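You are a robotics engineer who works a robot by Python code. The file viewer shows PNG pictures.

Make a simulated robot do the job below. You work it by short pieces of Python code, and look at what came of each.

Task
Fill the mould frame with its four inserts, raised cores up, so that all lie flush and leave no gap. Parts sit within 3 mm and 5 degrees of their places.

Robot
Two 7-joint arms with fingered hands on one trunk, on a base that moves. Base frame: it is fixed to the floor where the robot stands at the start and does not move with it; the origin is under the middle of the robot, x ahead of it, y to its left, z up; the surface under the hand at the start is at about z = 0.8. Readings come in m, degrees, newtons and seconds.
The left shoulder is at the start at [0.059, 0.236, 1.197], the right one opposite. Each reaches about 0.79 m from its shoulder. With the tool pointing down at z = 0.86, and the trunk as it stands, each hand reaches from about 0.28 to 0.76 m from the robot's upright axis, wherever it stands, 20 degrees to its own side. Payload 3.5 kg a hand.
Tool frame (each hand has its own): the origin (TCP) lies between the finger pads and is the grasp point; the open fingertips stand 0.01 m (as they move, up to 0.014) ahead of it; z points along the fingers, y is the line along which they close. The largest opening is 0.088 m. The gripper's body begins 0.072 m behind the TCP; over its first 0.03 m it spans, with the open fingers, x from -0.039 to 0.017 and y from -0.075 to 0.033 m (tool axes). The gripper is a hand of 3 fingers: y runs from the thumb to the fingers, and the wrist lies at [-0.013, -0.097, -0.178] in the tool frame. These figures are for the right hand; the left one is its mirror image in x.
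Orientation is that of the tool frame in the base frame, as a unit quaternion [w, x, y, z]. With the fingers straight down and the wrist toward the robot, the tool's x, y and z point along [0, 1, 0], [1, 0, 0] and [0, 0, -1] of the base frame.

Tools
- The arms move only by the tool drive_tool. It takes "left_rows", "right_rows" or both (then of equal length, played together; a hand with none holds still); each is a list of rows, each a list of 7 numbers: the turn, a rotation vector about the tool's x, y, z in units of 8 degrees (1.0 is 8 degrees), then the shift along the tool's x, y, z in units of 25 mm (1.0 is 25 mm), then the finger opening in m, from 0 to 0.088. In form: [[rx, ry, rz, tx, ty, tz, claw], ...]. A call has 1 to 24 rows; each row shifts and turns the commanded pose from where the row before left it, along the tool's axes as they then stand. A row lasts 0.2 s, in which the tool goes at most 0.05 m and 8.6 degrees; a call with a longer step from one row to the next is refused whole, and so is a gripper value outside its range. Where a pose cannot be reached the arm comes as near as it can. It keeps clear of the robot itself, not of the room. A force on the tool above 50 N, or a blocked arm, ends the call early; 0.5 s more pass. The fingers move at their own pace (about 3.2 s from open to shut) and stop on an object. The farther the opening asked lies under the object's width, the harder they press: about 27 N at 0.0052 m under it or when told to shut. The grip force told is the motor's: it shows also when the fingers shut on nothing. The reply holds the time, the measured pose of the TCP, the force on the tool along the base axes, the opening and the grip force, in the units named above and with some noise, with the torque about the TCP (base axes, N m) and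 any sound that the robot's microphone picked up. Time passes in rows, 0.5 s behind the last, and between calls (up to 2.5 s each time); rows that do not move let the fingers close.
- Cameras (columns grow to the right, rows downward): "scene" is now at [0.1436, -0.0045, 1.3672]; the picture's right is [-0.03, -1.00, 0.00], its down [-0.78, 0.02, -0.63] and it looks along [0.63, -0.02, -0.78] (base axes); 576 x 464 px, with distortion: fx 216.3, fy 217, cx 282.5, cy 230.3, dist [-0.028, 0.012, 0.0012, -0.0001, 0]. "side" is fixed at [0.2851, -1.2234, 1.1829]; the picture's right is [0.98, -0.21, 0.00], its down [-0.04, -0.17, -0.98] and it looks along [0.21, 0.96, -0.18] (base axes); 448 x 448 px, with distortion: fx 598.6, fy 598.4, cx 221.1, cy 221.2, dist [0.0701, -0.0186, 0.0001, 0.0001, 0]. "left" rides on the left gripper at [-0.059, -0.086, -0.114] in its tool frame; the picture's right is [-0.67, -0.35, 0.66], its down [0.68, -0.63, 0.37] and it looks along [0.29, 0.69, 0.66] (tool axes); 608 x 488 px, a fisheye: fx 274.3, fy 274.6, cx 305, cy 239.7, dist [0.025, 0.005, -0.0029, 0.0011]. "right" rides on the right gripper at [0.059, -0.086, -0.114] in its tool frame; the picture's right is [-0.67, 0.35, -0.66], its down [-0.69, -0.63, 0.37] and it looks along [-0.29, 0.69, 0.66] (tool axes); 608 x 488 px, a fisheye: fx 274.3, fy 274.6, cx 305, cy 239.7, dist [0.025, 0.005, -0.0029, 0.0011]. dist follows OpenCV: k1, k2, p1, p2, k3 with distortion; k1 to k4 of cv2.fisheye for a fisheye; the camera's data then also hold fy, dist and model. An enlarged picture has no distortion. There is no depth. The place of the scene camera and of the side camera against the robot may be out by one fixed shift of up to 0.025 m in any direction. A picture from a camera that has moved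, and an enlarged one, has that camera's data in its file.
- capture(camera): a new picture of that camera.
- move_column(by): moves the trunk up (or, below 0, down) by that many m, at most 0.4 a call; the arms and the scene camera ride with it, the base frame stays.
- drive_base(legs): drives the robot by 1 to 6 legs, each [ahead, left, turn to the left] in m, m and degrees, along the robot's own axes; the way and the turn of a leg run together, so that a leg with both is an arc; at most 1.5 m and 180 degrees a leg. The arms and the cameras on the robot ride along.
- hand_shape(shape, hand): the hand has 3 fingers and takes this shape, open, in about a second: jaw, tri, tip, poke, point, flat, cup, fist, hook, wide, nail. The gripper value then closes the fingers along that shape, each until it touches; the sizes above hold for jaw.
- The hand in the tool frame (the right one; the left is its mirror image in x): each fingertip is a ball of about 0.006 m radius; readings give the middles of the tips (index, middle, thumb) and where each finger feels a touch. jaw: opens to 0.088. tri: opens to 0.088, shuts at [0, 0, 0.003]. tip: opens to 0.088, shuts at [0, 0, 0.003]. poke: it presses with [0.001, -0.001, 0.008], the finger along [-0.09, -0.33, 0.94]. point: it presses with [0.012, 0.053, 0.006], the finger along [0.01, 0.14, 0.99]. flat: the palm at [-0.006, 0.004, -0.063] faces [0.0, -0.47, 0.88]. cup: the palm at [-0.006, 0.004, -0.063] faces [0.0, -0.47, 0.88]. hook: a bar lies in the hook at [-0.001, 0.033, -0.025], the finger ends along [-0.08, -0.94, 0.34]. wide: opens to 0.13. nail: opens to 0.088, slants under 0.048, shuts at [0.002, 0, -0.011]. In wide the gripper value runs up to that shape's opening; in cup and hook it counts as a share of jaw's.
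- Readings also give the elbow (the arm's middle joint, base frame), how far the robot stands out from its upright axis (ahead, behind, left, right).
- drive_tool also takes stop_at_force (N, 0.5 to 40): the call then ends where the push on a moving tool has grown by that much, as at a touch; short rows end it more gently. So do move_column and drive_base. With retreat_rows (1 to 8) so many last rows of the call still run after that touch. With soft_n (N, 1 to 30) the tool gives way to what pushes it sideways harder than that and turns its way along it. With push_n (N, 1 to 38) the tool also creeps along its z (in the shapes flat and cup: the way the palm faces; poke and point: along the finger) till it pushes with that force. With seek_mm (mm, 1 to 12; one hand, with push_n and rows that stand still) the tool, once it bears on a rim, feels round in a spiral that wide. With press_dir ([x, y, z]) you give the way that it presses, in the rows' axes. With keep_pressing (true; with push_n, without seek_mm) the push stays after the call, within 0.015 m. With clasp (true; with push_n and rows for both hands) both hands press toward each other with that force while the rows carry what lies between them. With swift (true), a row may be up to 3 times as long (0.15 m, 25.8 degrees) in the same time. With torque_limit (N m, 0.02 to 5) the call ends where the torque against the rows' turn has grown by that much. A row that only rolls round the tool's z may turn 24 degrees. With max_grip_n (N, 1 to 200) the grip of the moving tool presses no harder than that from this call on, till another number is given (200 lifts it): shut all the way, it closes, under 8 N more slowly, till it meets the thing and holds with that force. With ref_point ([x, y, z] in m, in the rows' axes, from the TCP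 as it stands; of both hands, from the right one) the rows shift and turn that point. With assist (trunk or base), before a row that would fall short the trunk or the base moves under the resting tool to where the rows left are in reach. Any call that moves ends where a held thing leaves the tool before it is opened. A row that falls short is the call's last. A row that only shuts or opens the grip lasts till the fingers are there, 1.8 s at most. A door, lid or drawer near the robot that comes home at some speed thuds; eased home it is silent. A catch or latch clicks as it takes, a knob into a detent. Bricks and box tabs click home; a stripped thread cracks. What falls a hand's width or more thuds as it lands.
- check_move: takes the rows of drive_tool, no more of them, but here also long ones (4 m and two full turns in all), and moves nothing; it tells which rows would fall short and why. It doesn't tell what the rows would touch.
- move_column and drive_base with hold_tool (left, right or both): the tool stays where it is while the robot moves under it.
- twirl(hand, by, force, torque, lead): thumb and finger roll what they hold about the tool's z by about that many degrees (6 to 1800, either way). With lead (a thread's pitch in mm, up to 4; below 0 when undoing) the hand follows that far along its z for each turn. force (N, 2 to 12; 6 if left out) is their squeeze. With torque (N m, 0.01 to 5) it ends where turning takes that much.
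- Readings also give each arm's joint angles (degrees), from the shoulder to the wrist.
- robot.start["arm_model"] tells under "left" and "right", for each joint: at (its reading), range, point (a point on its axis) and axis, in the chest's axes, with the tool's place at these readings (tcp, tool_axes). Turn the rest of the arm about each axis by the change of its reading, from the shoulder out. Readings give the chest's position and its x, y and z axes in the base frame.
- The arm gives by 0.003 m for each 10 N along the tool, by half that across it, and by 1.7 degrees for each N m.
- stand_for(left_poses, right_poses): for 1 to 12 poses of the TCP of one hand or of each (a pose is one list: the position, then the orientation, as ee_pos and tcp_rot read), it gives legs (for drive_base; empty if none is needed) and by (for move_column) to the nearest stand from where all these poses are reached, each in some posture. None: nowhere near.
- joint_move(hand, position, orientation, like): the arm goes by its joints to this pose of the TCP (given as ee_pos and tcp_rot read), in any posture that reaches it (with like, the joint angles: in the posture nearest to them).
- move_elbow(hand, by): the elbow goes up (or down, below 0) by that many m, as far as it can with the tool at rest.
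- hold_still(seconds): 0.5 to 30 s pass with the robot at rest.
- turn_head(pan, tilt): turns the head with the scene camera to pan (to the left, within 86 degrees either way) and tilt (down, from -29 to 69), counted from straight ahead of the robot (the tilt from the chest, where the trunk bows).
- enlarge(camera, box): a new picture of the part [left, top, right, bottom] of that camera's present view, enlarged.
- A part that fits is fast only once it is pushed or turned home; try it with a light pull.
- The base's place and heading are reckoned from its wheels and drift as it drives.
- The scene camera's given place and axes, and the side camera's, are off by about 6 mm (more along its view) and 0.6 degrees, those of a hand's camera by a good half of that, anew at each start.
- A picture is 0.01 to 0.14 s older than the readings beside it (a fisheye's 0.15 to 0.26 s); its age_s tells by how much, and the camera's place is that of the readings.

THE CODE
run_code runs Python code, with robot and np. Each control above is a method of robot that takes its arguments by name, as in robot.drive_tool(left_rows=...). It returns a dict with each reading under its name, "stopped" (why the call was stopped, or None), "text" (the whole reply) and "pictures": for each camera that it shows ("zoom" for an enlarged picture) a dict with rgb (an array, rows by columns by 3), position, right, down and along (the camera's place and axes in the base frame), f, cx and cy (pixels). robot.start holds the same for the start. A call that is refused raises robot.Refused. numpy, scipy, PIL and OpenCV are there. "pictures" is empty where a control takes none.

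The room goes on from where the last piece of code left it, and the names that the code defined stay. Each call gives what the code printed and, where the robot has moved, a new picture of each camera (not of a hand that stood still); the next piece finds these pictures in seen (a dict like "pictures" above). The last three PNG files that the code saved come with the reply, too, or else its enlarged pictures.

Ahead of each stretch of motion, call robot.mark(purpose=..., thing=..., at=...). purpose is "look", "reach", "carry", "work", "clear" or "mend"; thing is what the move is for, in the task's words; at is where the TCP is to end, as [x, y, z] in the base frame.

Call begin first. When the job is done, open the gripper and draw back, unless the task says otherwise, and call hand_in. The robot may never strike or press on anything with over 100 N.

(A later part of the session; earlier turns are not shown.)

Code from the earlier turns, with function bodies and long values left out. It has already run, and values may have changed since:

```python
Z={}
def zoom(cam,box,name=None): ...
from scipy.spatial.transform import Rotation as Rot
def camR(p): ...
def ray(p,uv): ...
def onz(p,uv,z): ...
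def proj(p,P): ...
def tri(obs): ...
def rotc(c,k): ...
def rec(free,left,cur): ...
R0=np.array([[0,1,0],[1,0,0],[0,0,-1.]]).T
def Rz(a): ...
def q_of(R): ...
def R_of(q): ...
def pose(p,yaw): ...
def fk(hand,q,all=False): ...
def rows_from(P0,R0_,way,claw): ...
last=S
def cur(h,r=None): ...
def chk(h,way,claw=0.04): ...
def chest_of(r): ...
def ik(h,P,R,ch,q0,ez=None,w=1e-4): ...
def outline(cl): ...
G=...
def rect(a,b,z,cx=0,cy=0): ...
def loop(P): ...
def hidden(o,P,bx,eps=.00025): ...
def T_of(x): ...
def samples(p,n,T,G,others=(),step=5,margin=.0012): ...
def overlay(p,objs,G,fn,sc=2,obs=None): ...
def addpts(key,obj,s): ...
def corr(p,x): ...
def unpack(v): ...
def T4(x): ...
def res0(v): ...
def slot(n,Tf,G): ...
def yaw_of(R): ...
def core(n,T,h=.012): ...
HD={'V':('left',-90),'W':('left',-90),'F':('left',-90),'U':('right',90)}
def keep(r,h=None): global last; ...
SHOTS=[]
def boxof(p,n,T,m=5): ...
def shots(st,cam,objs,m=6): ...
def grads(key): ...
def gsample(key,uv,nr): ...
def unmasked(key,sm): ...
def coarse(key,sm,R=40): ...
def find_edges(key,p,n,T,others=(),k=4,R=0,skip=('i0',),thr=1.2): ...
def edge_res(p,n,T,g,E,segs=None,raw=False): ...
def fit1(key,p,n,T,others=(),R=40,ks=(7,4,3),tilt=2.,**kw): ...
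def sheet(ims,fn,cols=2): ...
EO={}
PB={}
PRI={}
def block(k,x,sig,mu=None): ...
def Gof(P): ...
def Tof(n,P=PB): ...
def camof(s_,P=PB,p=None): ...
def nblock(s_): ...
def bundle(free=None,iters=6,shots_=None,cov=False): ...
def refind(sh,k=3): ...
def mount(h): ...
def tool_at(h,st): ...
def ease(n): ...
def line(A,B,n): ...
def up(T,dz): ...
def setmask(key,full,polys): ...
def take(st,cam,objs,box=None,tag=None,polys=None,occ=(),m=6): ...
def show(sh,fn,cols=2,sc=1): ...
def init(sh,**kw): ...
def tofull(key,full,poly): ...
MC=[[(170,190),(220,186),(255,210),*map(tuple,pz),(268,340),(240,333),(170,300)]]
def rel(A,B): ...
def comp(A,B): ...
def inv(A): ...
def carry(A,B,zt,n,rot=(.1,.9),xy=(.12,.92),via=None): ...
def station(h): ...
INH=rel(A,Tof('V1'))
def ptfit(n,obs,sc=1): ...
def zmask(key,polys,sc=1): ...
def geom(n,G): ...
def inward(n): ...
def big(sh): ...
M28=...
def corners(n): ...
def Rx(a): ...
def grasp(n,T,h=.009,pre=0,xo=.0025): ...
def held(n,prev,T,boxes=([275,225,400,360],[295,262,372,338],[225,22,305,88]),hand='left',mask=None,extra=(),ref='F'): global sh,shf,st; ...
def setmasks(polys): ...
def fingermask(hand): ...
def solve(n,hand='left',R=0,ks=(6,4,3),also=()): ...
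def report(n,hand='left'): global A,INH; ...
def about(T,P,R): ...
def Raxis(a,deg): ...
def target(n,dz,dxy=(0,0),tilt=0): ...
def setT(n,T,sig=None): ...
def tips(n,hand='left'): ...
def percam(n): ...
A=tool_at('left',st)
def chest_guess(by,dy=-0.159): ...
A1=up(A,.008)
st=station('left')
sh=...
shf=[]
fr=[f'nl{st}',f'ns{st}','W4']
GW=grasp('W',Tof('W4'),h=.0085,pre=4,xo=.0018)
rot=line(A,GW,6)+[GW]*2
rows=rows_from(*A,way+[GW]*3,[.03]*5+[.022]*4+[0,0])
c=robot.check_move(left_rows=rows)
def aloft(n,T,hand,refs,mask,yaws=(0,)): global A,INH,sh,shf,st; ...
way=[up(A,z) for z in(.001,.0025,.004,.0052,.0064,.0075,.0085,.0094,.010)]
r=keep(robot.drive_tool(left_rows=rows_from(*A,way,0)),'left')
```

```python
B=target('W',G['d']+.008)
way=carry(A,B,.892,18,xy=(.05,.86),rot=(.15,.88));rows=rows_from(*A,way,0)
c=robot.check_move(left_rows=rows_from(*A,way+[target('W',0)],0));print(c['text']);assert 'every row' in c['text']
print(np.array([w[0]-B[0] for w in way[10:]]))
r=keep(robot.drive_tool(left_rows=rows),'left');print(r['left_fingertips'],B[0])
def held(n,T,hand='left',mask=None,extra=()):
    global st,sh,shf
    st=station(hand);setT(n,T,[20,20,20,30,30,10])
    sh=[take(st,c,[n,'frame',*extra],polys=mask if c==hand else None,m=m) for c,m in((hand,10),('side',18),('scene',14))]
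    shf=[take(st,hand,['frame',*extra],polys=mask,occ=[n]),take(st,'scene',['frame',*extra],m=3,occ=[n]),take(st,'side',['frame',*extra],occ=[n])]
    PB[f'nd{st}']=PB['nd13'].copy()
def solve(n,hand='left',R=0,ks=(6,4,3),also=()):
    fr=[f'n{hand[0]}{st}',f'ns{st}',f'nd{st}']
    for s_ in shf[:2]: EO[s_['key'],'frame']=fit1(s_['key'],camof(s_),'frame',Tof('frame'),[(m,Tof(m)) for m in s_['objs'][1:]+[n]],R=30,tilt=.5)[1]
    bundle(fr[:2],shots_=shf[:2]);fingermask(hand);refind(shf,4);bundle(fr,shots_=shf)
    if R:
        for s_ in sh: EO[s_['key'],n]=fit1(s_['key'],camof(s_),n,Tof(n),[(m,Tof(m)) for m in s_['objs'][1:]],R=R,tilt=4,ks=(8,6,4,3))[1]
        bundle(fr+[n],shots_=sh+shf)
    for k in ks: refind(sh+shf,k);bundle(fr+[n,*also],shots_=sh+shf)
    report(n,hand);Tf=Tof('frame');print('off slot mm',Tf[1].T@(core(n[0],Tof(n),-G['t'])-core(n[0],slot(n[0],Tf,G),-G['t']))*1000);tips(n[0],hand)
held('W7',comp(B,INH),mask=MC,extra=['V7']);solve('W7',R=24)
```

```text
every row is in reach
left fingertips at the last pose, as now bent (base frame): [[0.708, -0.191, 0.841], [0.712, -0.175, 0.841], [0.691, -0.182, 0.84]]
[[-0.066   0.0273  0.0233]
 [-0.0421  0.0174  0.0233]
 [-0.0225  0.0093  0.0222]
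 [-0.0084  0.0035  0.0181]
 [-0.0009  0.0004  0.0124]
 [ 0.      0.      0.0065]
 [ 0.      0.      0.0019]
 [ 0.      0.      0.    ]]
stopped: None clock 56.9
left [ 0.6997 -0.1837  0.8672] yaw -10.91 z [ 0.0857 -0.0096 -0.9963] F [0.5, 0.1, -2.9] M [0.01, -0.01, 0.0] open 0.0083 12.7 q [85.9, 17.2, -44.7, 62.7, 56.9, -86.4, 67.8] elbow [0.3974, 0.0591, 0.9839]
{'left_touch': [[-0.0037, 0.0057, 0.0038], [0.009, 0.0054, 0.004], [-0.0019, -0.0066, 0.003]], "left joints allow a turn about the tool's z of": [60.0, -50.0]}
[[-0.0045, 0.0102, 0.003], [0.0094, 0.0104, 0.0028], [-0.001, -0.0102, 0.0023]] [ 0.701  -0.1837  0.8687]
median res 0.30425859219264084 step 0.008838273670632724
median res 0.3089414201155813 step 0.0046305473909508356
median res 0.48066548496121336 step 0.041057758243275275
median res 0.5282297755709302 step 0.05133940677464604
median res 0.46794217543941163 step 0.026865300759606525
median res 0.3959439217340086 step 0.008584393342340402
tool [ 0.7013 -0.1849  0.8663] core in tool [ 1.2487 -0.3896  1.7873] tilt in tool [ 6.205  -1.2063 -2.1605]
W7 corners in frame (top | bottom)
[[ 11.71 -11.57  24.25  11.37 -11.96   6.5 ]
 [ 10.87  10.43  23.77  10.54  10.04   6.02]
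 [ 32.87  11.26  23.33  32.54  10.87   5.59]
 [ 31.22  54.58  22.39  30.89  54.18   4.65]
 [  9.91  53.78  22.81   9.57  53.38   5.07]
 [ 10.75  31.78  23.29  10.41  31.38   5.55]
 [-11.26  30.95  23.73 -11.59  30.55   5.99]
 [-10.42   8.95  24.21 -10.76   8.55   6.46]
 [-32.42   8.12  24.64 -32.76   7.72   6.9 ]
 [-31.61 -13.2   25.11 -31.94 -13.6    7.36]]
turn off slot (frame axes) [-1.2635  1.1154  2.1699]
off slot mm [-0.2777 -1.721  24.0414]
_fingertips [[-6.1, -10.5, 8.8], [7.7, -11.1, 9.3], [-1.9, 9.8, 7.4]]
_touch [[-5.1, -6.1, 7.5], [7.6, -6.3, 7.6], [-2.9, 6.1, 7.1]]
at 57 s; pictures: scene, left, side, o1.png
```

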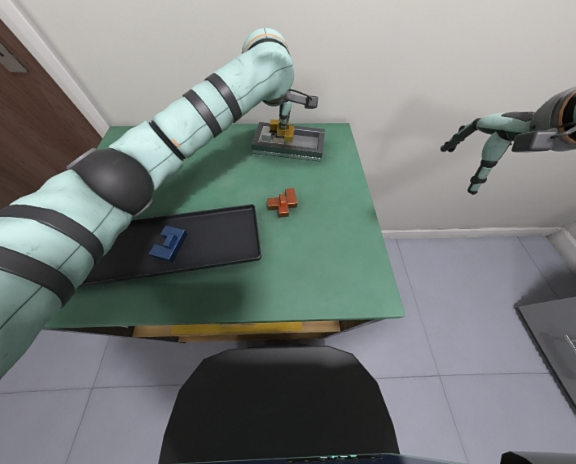

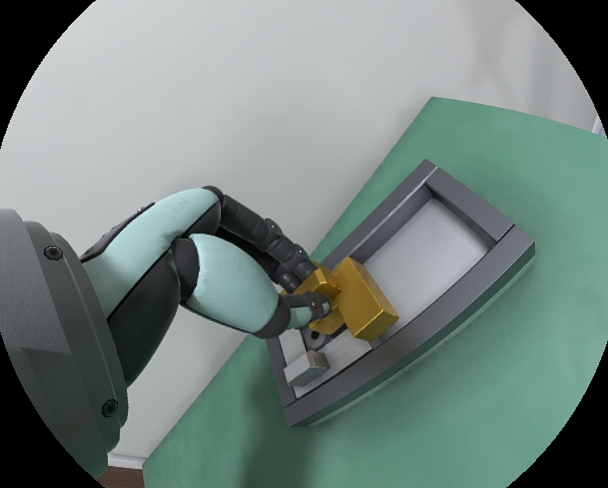

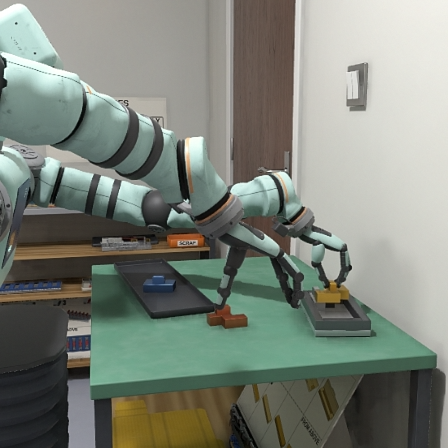

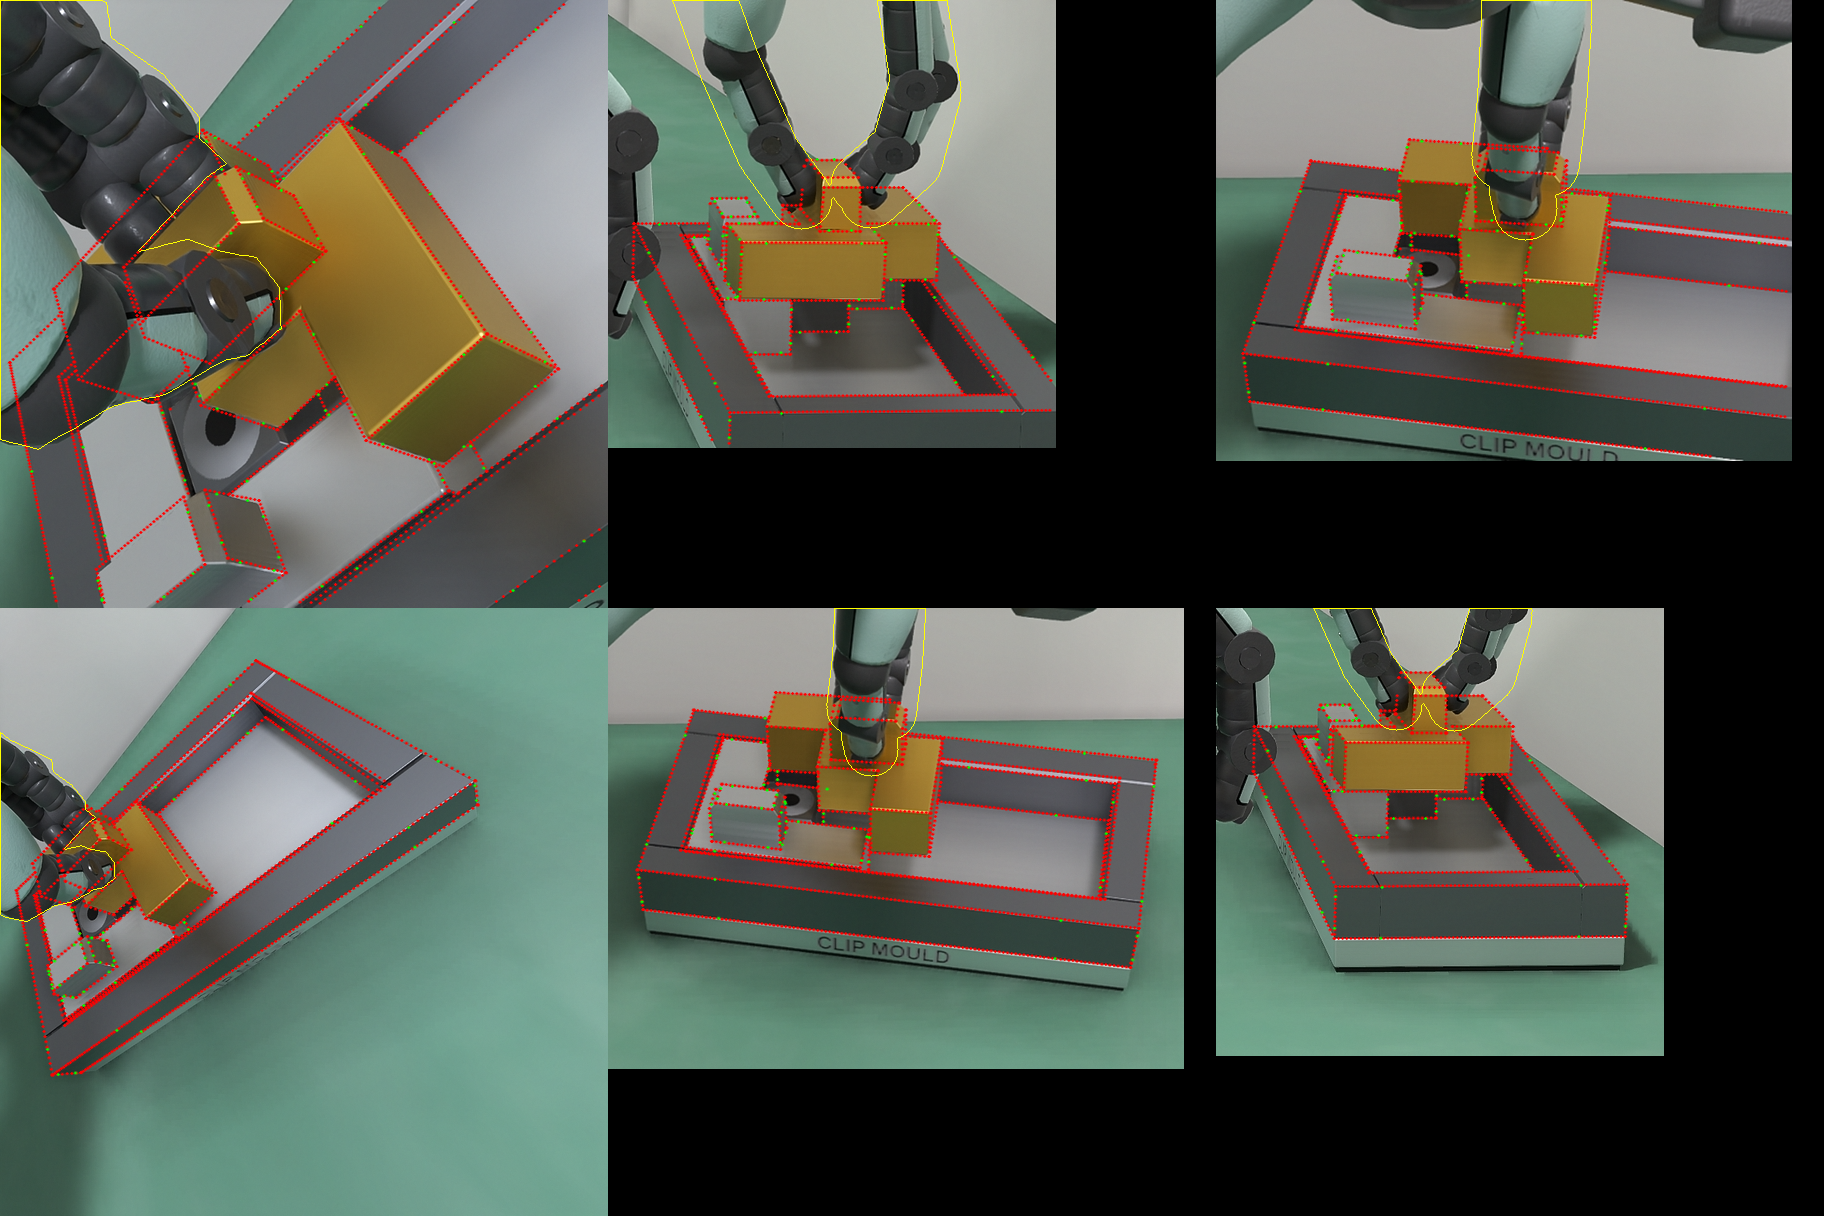

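```python
percam('W7')
B=target('W',G['d']+.0015,dxy=(.0001,-.0012))
robot.mark(purpose='carry',thing='yellow insert',at=target('W',0)[0].tolist())
r=keep(robot.drive_tool(left_rows=rows_from(*A,line(A,B,3),0),stop_at_force=4),'left')
held('W8',comp(B,INH),mask=MC,extra=['V7']);solve('W8',R=12);percam('W8')
```

```text
left 0.236 48 [ 6.3811 -1.7779 -2.1579] 0.3188583794838378
side 0.032 30 [ 6.6723 -1.3793 -2.1595] 0.12171517283713663
scene 0.034 44 [ 6.4087 -0.9342 -2.2176] 0.35626513227507045
stopped: None clock 57.9
left [ 0.6996 -0.1835  0.8622] yaw -13.11 z [ 0.1154  0.0025 -0.9933] F [0.2, 0.8, -3.9] M [-0.02, 0.0, 0.0] open 0.0082 13.3 q [84.9, 17.9, -45.5, 64.1, 55.5, -84.3, 65.8] elbow [0.3952, 0.063, 0.979]
{'left_touch': [[-0.005, 0.0053, 0.0028], [0.0088, 0.007, 0.0029], [0.0006, -0.006, 0.0029]], "left joints allow a turn about the tool's z of": [60.0, -60.0]}
median res 0.5118721057885168 step 0.01040113256359803
median res 0.3458311698397648 step 0.005559713141863821
median res 0.5895195147796 step 0.0665234021773197
median res 0.5706351611680656 step 0.02978448303714637
median res 0.5029464296116476 step 0.017687688099063743
median res 0.4624495621848686 step 0.01747143079323696
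tool [ 0.7007 -0.1837  0.8636] core in tool [1.727  0.2251 3.4612] tilt in tool [ 7.2701 -2.7359 -1.8967]
W8 corners in frame (top | bottom)
[[ 10.94 -10.37  19.99  10.7  -10.71   2.24]
 [ 10.95  11.65  19.56  10.7   11.31   1.82]
 [ 32.97  11.64  19.26  32.72  11.3    1.51]
 [ 32.97  54.99  18.43  32.73  54.65   0.68]
 [ 11.64  55.    18.72  11.39  54.66   0.97]
 [ 11.63  32.98  19.14  11.39  32.64   1.4 ]
 [-10.39  32.99  19.45 -10.63  32.65   1.7 ]
 [-10.39  10.98  19.87 -10.63  10.63   2.12]
 [-32.41  10.98  20.17 -32.65  10.64   2.43]
 [-32.41 -10.35  20.58 -32.65 -10.69   2.84]]
turn off slot (frame axes) [-1.1007  0.7885 -0.0157]
off slot mm [ 0.0353 -0.0386 19.7777]
_fingertips [[-6.6, -9.7, 10.4], [7.3, -10.3, 11.3], [-2.4, 10.5, 8.7]]
_touch [[-6.9, -4.8, 10.0], [6.8, -6.9, 10.8], [-0.9, 6.3, 8.7]]
left 0.233 48 [ 6.5136 -1.9886 -2.1771] 0.2898228228076777
side 0.029 32 [ 7.2126 -2.5298 -1.1356] 0.20263086897195245
scene 0.031 46 [ 6.7929 -2.4303 -1.4762] 0.3711628252708906
at 58 s; pictures: scene, left, side, o1.png
```

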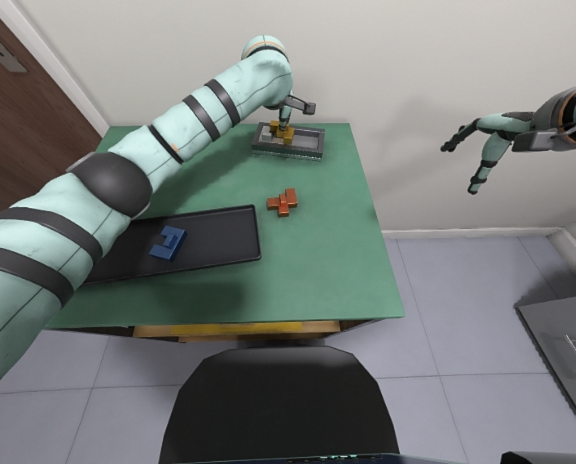

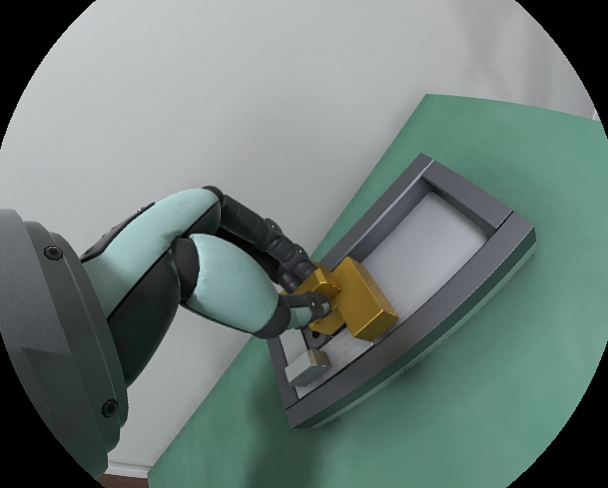

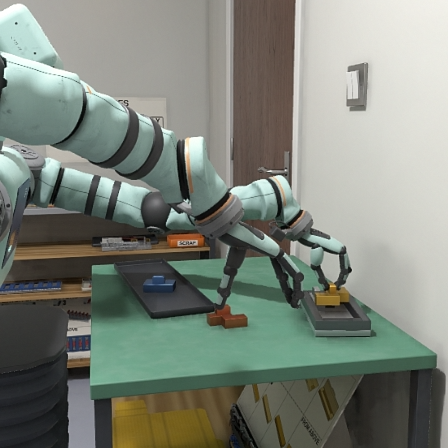

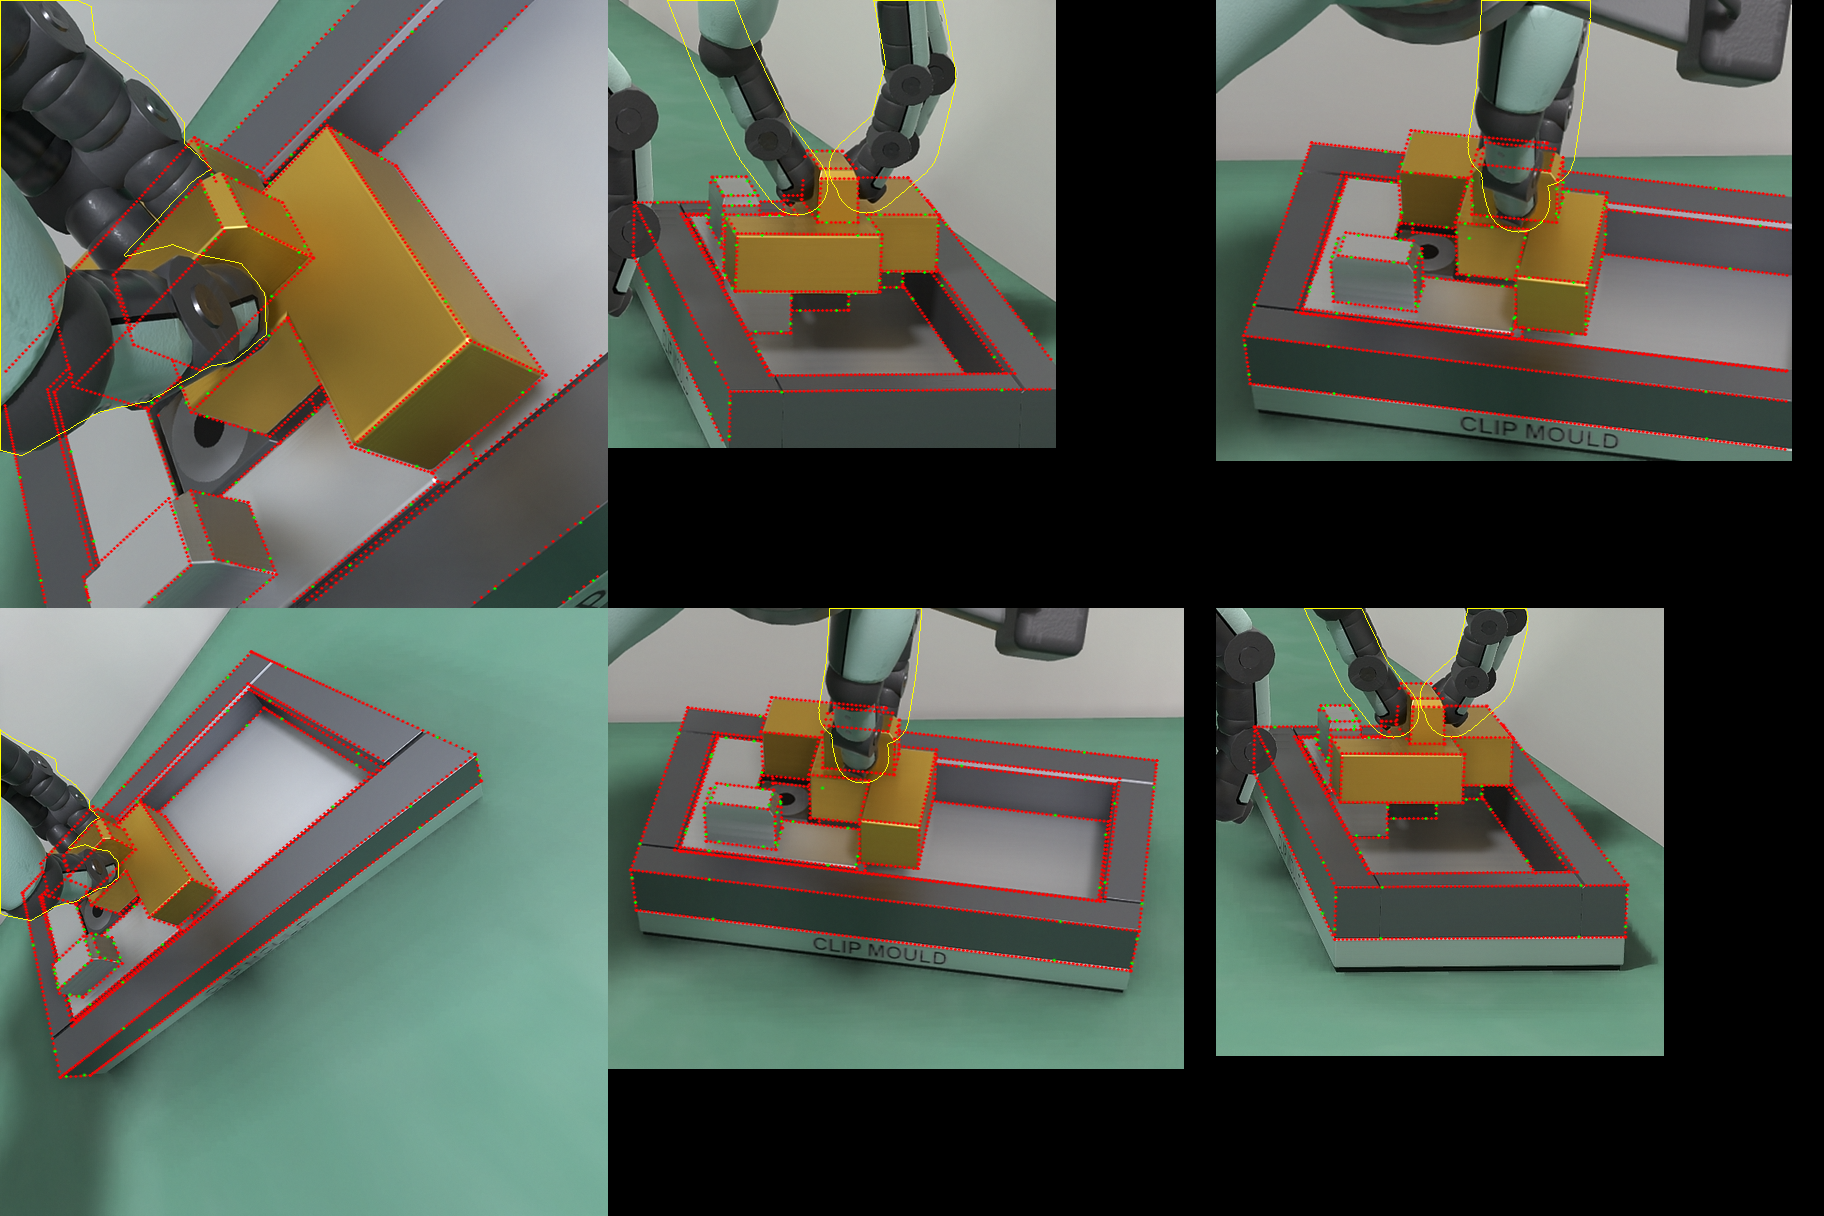

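```python
d=G['d']
way=[target('W',z,dxy=(.0001,y)) for z,y in((d+.001,-.0006),(d-.0003,-.0008),(d-.002,-.0008),(d-.0042,-.0008),(.011,-.0006),(.0085,-.0003),(.006,0),(.0038,.0004),(.002,.0007),(.0006,.0007),(-.0004,.0007),(-.0008,.0007))]
r=keep(robot.drive_tool(left_rows=rows_from(*A,way,0),stop_at_force=6),'left');B=way[-1];print(B[0])
held('W9',comp((np.array([*B[0][:2],cur('left')[0][2]]),B[1]),INH),mask=MC,extra=['V7']);solve('W9',R=16)
```

```text
stopped: None clock 60.5
left [ 0.7001 -0.1828  0.8445] yaw -13.19 z [ 0.13    0.0192 -0.9913] F [-0.4, -0.3, -3.4] M [-0.04, 0.01, -0.01] open 0.0078 13.1 q [83.4, 17.4, -46.9, 63.9, 52.5, -82.4, 65.9] elbow [0.3948, 0.0591, 0.9687]
{'left_touch': [[-0.0047, 0.0057, 0.0026], [0.0091, 0.0062, 0.0031], [-0.0015, -0.0062, 0.003]], "left joints allow a turn about the tool's z of": [60.0, -50.0]}
[ 0.7004 -0.1835  0.843 ]
median res 0.4294922567419882 step 0.008953281724735737
median res 0.305035841029469 step 0.005820454154742646
median res 0.3761841020056885 step 0.01377487427121033
median res 0.3897200017834903 step 0.011979655639105607
median res 0.398091274878012 step 0.008226520590646593
median res 0.3287210859325258 step 0.003753313550167053
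tool [ 0.7009 -0.1835  0.8439] core in tool [ 1.2004 -0.5178  2.2297] tilt in tool [ 7.1035 -2.5196 -1.6104]
W9 corners in frame (top | bottom)
[[ 10.11 -10.45   1.02  10.12 -10.4  -16.74]
 [ 10.3   11.57   1.07  10.3   11.62 -16.68]
 [ 32.32  11.39   1.08  32.32  11.44 -16.67]
 [ 32.68  54.75   1.19  32.68  54.79 -16.56]
 [ 11.34  54.92   1.18  11.35  54.97 -16.57]
 [ 11.16  32.9    1.13  11.16  32.95 -16.62]
 [-10.86  33.09   1.12 -10.86  33.13 -16.63]
 [-11.05  11.07   1.06 -11.04  11.11 -16.69]
 [-33.07  11.25   1.05 -33.06  11.29 -16.7 ]
 [-33.24 -10.09   1.   -33.24 -10.04 -16.75]]
turn off slot (frame axes) [ 0.1468 -0.0228 -0.476 ]
off slot mm [-0.3317  0.3539  1.221 ]
_fingertips [[-5.9, -11.0, 9.7], [7.9, -11.1, 10.2], [-1.9, 9.6, 7.6]]
_touch [[-6.1, -6.1, 9.1], [7.7, -7.0, 9.3], [-2.5, 5.6, 7.4]]
at 61 s; pictures: scene, left, side, o1.png
```

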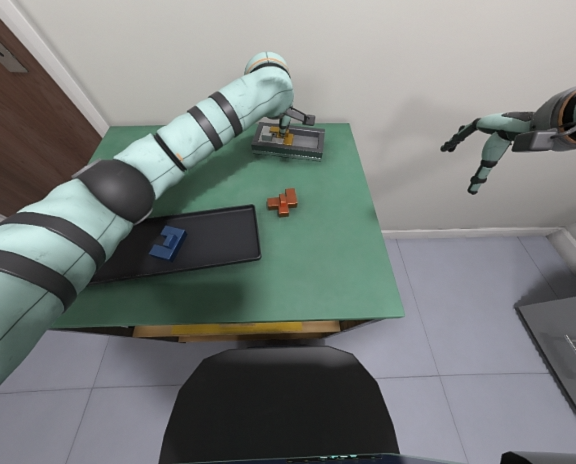

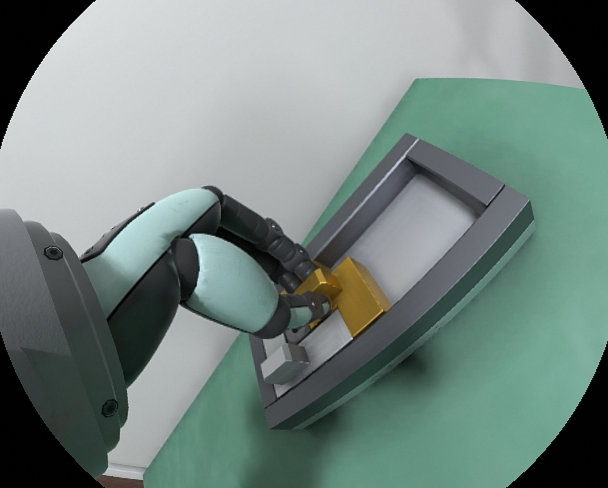

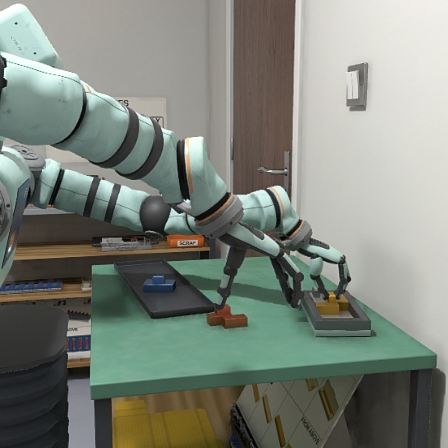

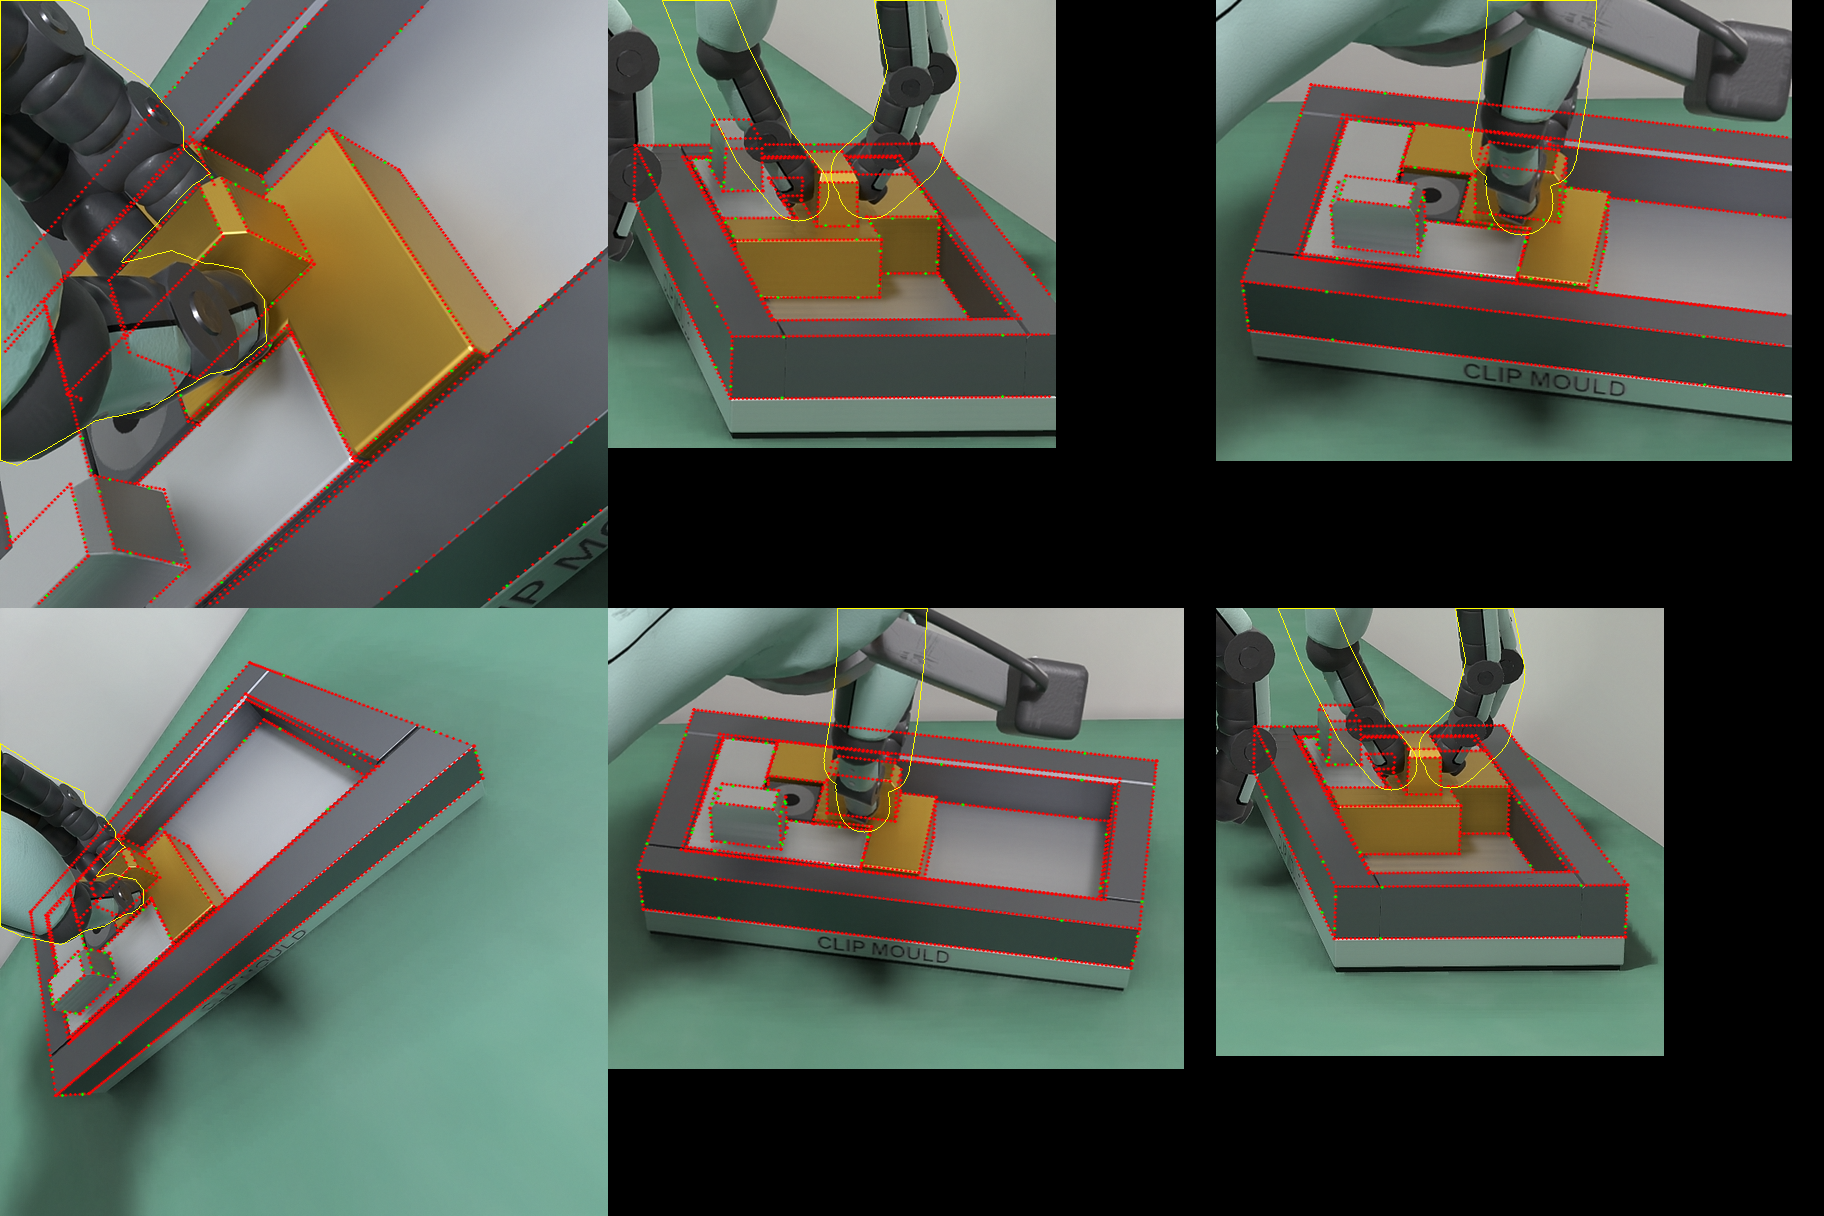

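```python
Tf=Tof('frame');B=(A[0]+Tf[1]@[.0003,.0003,-.0019],A[1])
r=keep(robot.drive_tool(left_rows=rows_from(*A,line(A,B,2),0),stop_at_force=6),'left')
assert r['left_force'][2]>-2.6
GF=grasp('F',Tof('F'),h=.009,pre=5,xo=.0012)
A=up(B,.0005)
way=[A,up(A,.003),up(A,.011)]
A1=up(A,.011);w2=carry(A1,up(GF,.018),.880,13,xy=(.08,.88),rot=(.08,.92))
rows=rows_from(*A,way+w2,[.021,.024]+[.029]*14)
c=robot.check_move(left_rows=rows_from(*A,way+w2+[GF],.029));print(c['text'],np.abs(np.array(rows)).max(0))
```

```text
stopped: None clock 61.2
left [ 0.7001 -0.1832  0.8432] yaw -13.20 z [ 0.1316  0.0205 -0.9911] F [1.4, 0.3, -1.2] M [0.0, 0.0, -0.03] open 0.0078 12.8 q [83.3, 17.4, -47.0, 64.0, 52.3, -82.2, 66.0] elbow [0.3951, 0.0619, 0.969]
{'left_touch': [[-0.0049, 0.0059, 0.0035], [0.0088, 0.0056, 0.0039], [-0.0011, -0.0057, 0.0029]], "left joints allow a turn about the tool's z of": [60.0, -50.0]}
every row is in reach
left fingertips at the last pose, as now bent (base frame): [[0.485, -0.183, 0.828], [0.499, -0.182, 0.828], [0.487, -0.163, 0.828]] [0.002  0.1681 1.2074 0.8848 1.0078 0.426  0.029 ]
at 61 s; pictures: scene, side
```

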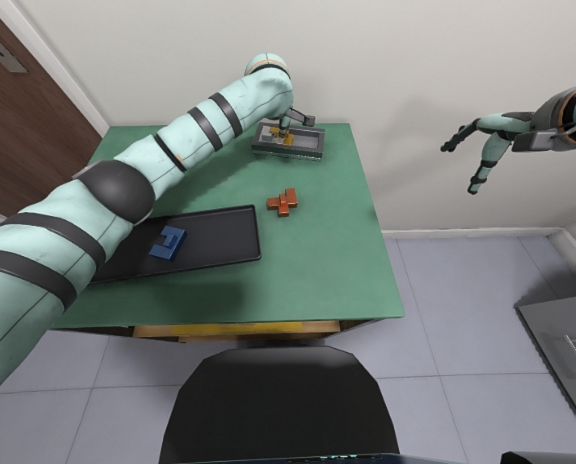

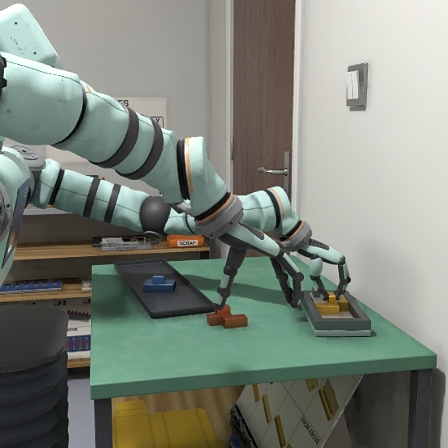

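```python
robot.mark(purpose='clear',thing='yellow insert',at=up(A,.02)[0].tolist())
r=keep(robot.drive_tool(left_rows=rows_from(*A,[A],.022)),'left');assert r['left_opening']>.017
A1=up(A,.004);w2=carry(A1,up(GF,.018),.880,17,xy=(.14,.9),rot=(.12,.96))
rows=rows_from(*A,[up(A,.003)]+w2,[.022]+[.029]*17)
robot.mark(purpose='reach',thing='orange insert',at=GF[0].tolist())
r=keep(robot.drive_tool(left_rows=rows),'left');print(r['left_fingertips'])
st=station('left');setT('WP',slot('W',Tof('frame'),G),[2,2,2,.5,.5,2])
PB[f'nd{st}']=PB['nd13'].copy();PRI[f'nd{st}']=PRI['nd13']
sh=[take(st,'left',['F'],polys=M28),take(st,'scene',['frame','V7','WP'],m=3),take(st,'side',['frame','V7','WP']),take(st,'scene',['WP','frame','V7'],m=8),take(st,'scene',['F'])];shf=[]
init(sh[:1],R=30);EO[sh[1]['key'],'frame']=fit1(sh[1]['key'],camof(sh[1]),'frame',Tof('frame'),[(m,Tof(m)) for m in('V7','WP')],R=30,tilt=.5)[1]
fr=[f'nl{st}',f'ns{st}',f'nd{st}','WP'];bundle(fr[:2],shots_=sh[:2]);fingermask('left')
for k in(4,3): refind(sh,k);bundle(fr,shots_=sh)
show(sh,'o1.png',3);corners('WP');A=tool_at('left',st);print(A[0],GF[0],Rot.from_matrix(A[1].T@GF[1]).as_rotvec(degrees=True))
```

```text
stopped: None clock 62.9
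left [ 0.6998 -0.1835  0.8427] yaw -13.19 z [ 0.13    0.0192 -0.9913] F [0.2, -0.2, 0.7] M [0.02, 0.03, -0.01] open 0.0207 0.1 q [83.3, 17.3, -47.0, 63.8, 52.2, -82.0, 65.8] elbow [0.3945, 0.0614, 0.968]
{'left_mean force': [0.92, 0.09, 0.58], 'left_touch': [None, None, [-0.0036, -0.0203, 0.0099]], 'right_mean force': [-0.15, 0.03, 0.19], "left joints allow a turn about the tool's z of": [60.0, -50.0]}
stopped: None clock 67.5
left [ 0.4892 -0.1733  0.8483] yaw -83.91 z [ 0.0065 -0.0857 -0.9963] F [0.0, -1.0, 0.7] M [0.02, -0.02, -0.02] open 0.0264 0.1 q [66.6, 34.7, -40.6, 103.6, 101.1, -85.6, 7.9] elbow [0.3542, 0.1753, 0.923]
{"left joints allow a turn about the tool's z of": [90.0, -110.0]}
[[-0.0057, 0.02, 0.0043], [0.0088, 0.0194, 0.0036], [0.0003, -0.0219, 0.0041]]
median res 0.5374738628750039 step 0.025066563534299417
median res 0.4554317881983 step 0.07731603164449
median res 0.385347403649297 step 0.008702442754363347
WP corners in frame (top | bottom)
[[ 10.16 -10.37  -0.11  10.16 -10.33 -17.86]
 [ 10.21  11.65  -0.07  10.22  11.69 -17.82]
 [ 32.23  11.6   -0.06  32.24  11.64 -17.81]
 [ 32.34  54.96   0.03  32.34  54.99 -17.72]
 [ 11.    55.01   0.02  11.01  55.05 -17.73]
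 [ 10.95  32.99  -0.02  10.95  33.02 -17.78]
 [-11.07  33.04  -0.03 -11.07  33.08 -17.78]
 [-11.13  11.02  -0.08 -11.12  11.06 -17.83]
 [-33.15  11.07  -0.08 -33.14  11.11 -17.84]
 [-33.2  -10.26  -0.13 -33.19 -10.23 -17.88]]
[ 0.4878 -0.1722  0.848 ] [ 0.49   -0.1731  0.8311] [-0.0887  0.159   0.087 ]
at 68 s; pictures: scene, left, side, o1.png
```

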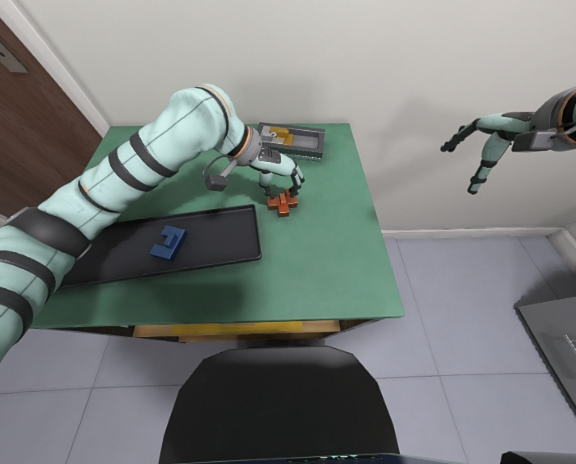

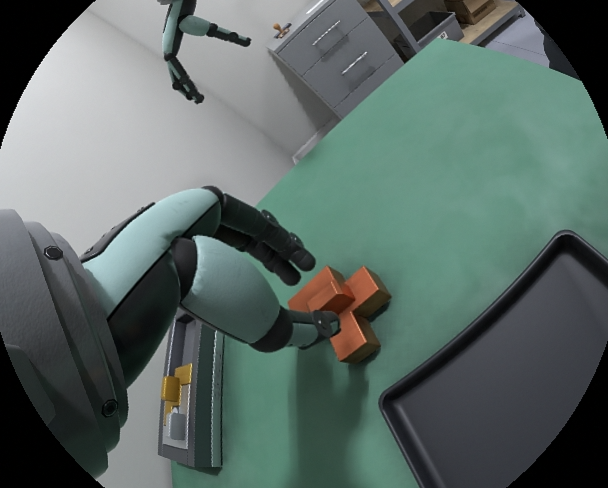

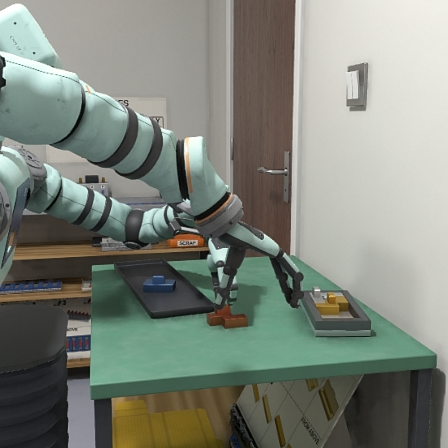

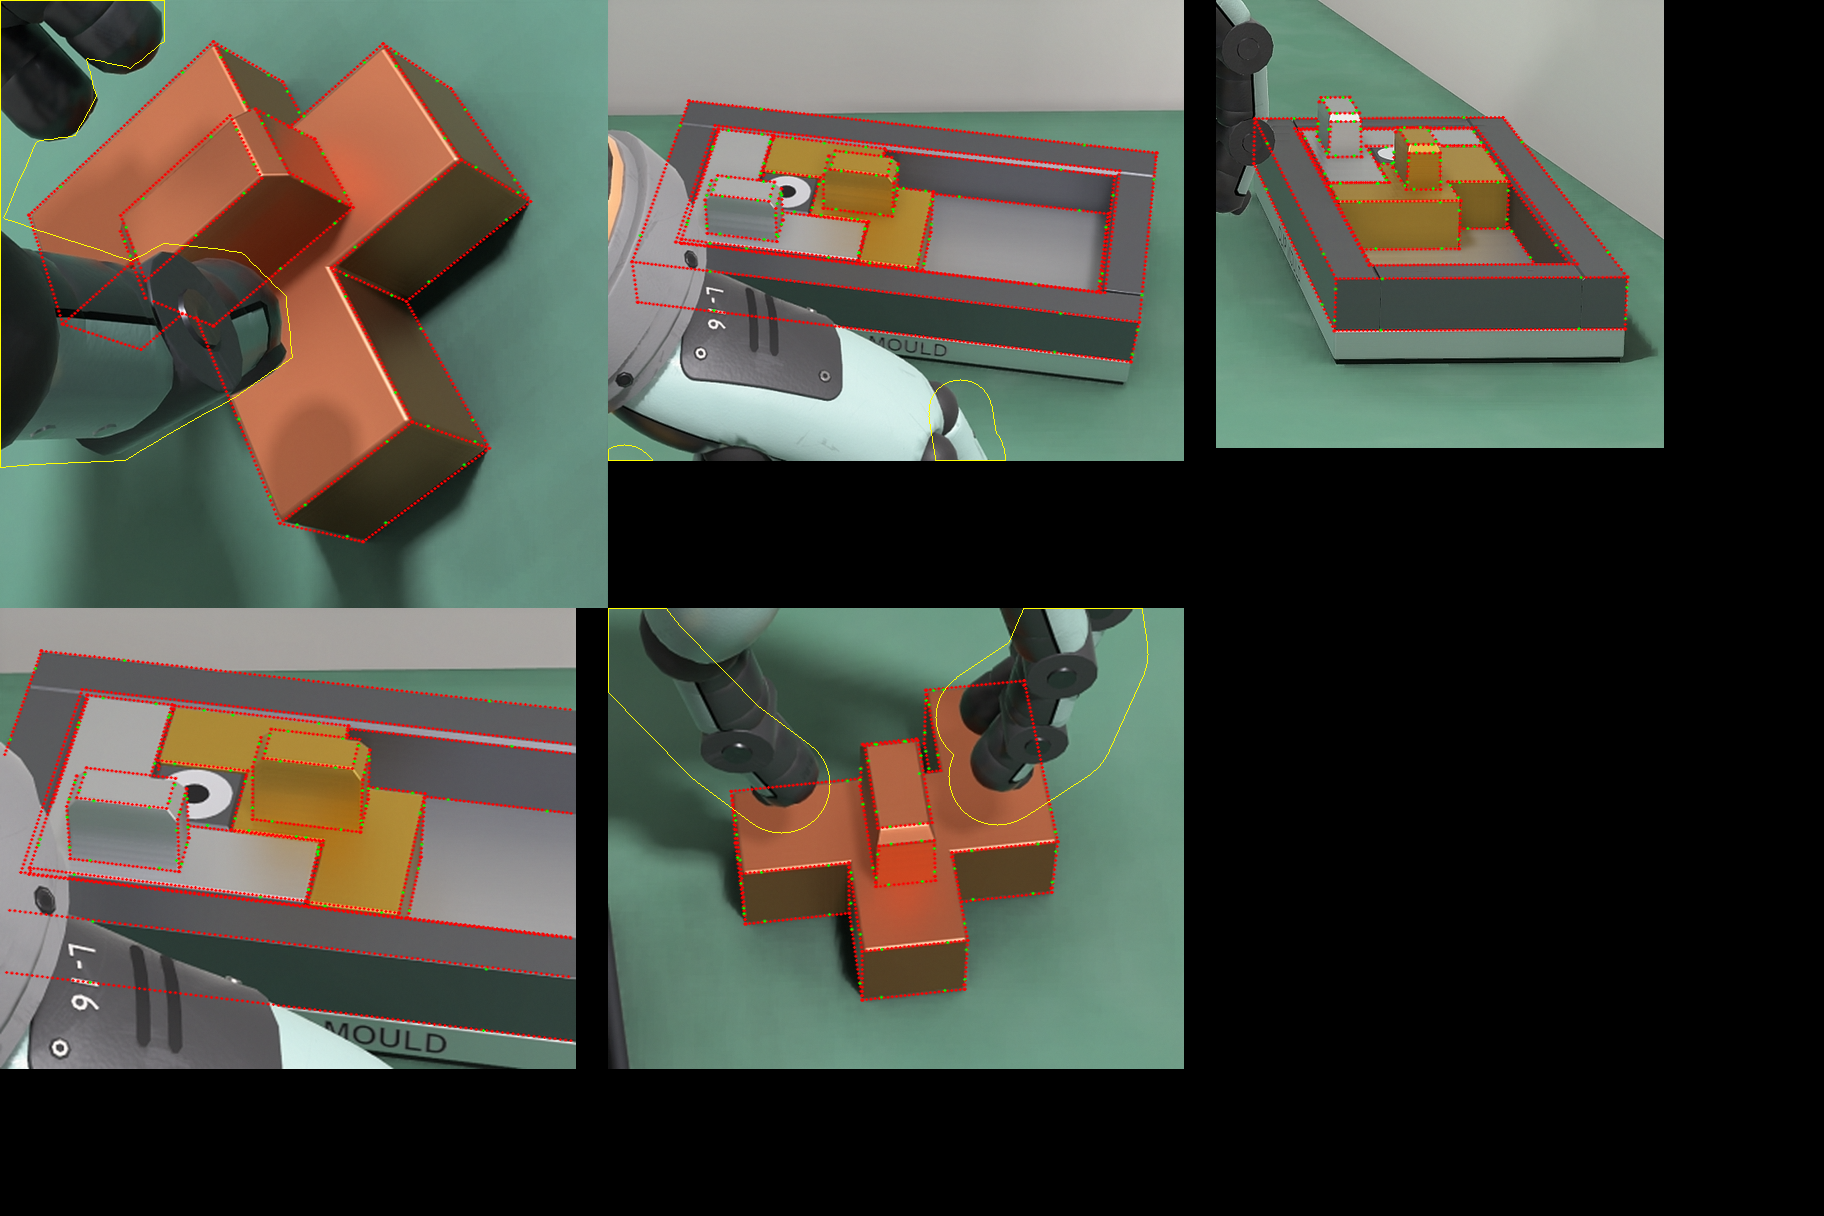

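```python
GF=grasp('F',Tof('F'),h=.0087,pre=4.5,xo=.0008)
way=line(A,GF,5);xy=line(A,GF,3)+[GF]*2;way=[(np.array([*q[0][:2],w[0][2]]),q[1]) for w,q in zip(way,xy)]
rows=rows_from(*A,way+[GF]*3,[.029]*3+[.022]*3+[0,0])
robot.mark(purpose='reach',thing='orange insert',at=GF[0].tolist())
r=keep(robot.drive_tool(left_rows=rows,max_grip_n=13),'left');print(r['left_fingertips'])
aloft('F1',Tof('F'),'left',[('left','frame'),('scene','U'),('scene','frame')],MC,yaws=(-8,0,8))
```

```text
stopped: None clock 70.4
left [ 0.492  -0.1742  0.8313] yaw -83.91 z [ 0.004  -0.0758 -0.9971] F [-1.2, -0.2, -0.8] M [-0.03, 0.01, 0.03] open 0.0091 13.3 q [65.5, 33.7, -41.4, 101.9, 99.5, -84.7, 5.9] elbow [0.3519, 0.1732, 0.9148]
{'left_mean force': [-0.2, -0.28, -0.13], 'left_touch': [[-0.0034, 0.0035, 0.0034], [0.0095, 0.0033, 0.0021], [0.0006, -0.0087, 0.0027]], 'right_mean force': [-0.01, -0.06, 0.18], "left joints allow a turn about the tool's z of": [100.0, -100.0]}
[[-0.0045, 0.007, 0.0037], [0.0086, 0.0067, 0.0025], [0.0002, -0.0128, 0.0028]]
median res 0.5669235418385101 step 0.022559090253591454
left 0.231 38.6 tilt in tool [ 4.7 -0.   0.1] core [-0.7 -2.7  2. ]
side 0.027 27.3 tilt in tool [4.5 0.6 0.4] core [-0.7 -0.3  2. ]
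scene 0.029 32.1 tilt in tool [ 4.4 -0.1  0.6] core [-1.1 -2.5  0.9]
_fingertips [[-3.8, -10.0, 8.1], [9.3, -9.6, 9.3], [0.9, 9.8, 7.4]]
_touch [[-2.7, -6.5, 8.1], [10.2, -6.2, 9.4], [1.3, 5.7, 7.8]]
at 70 s; pictures: scene, left, side, o1.png
```

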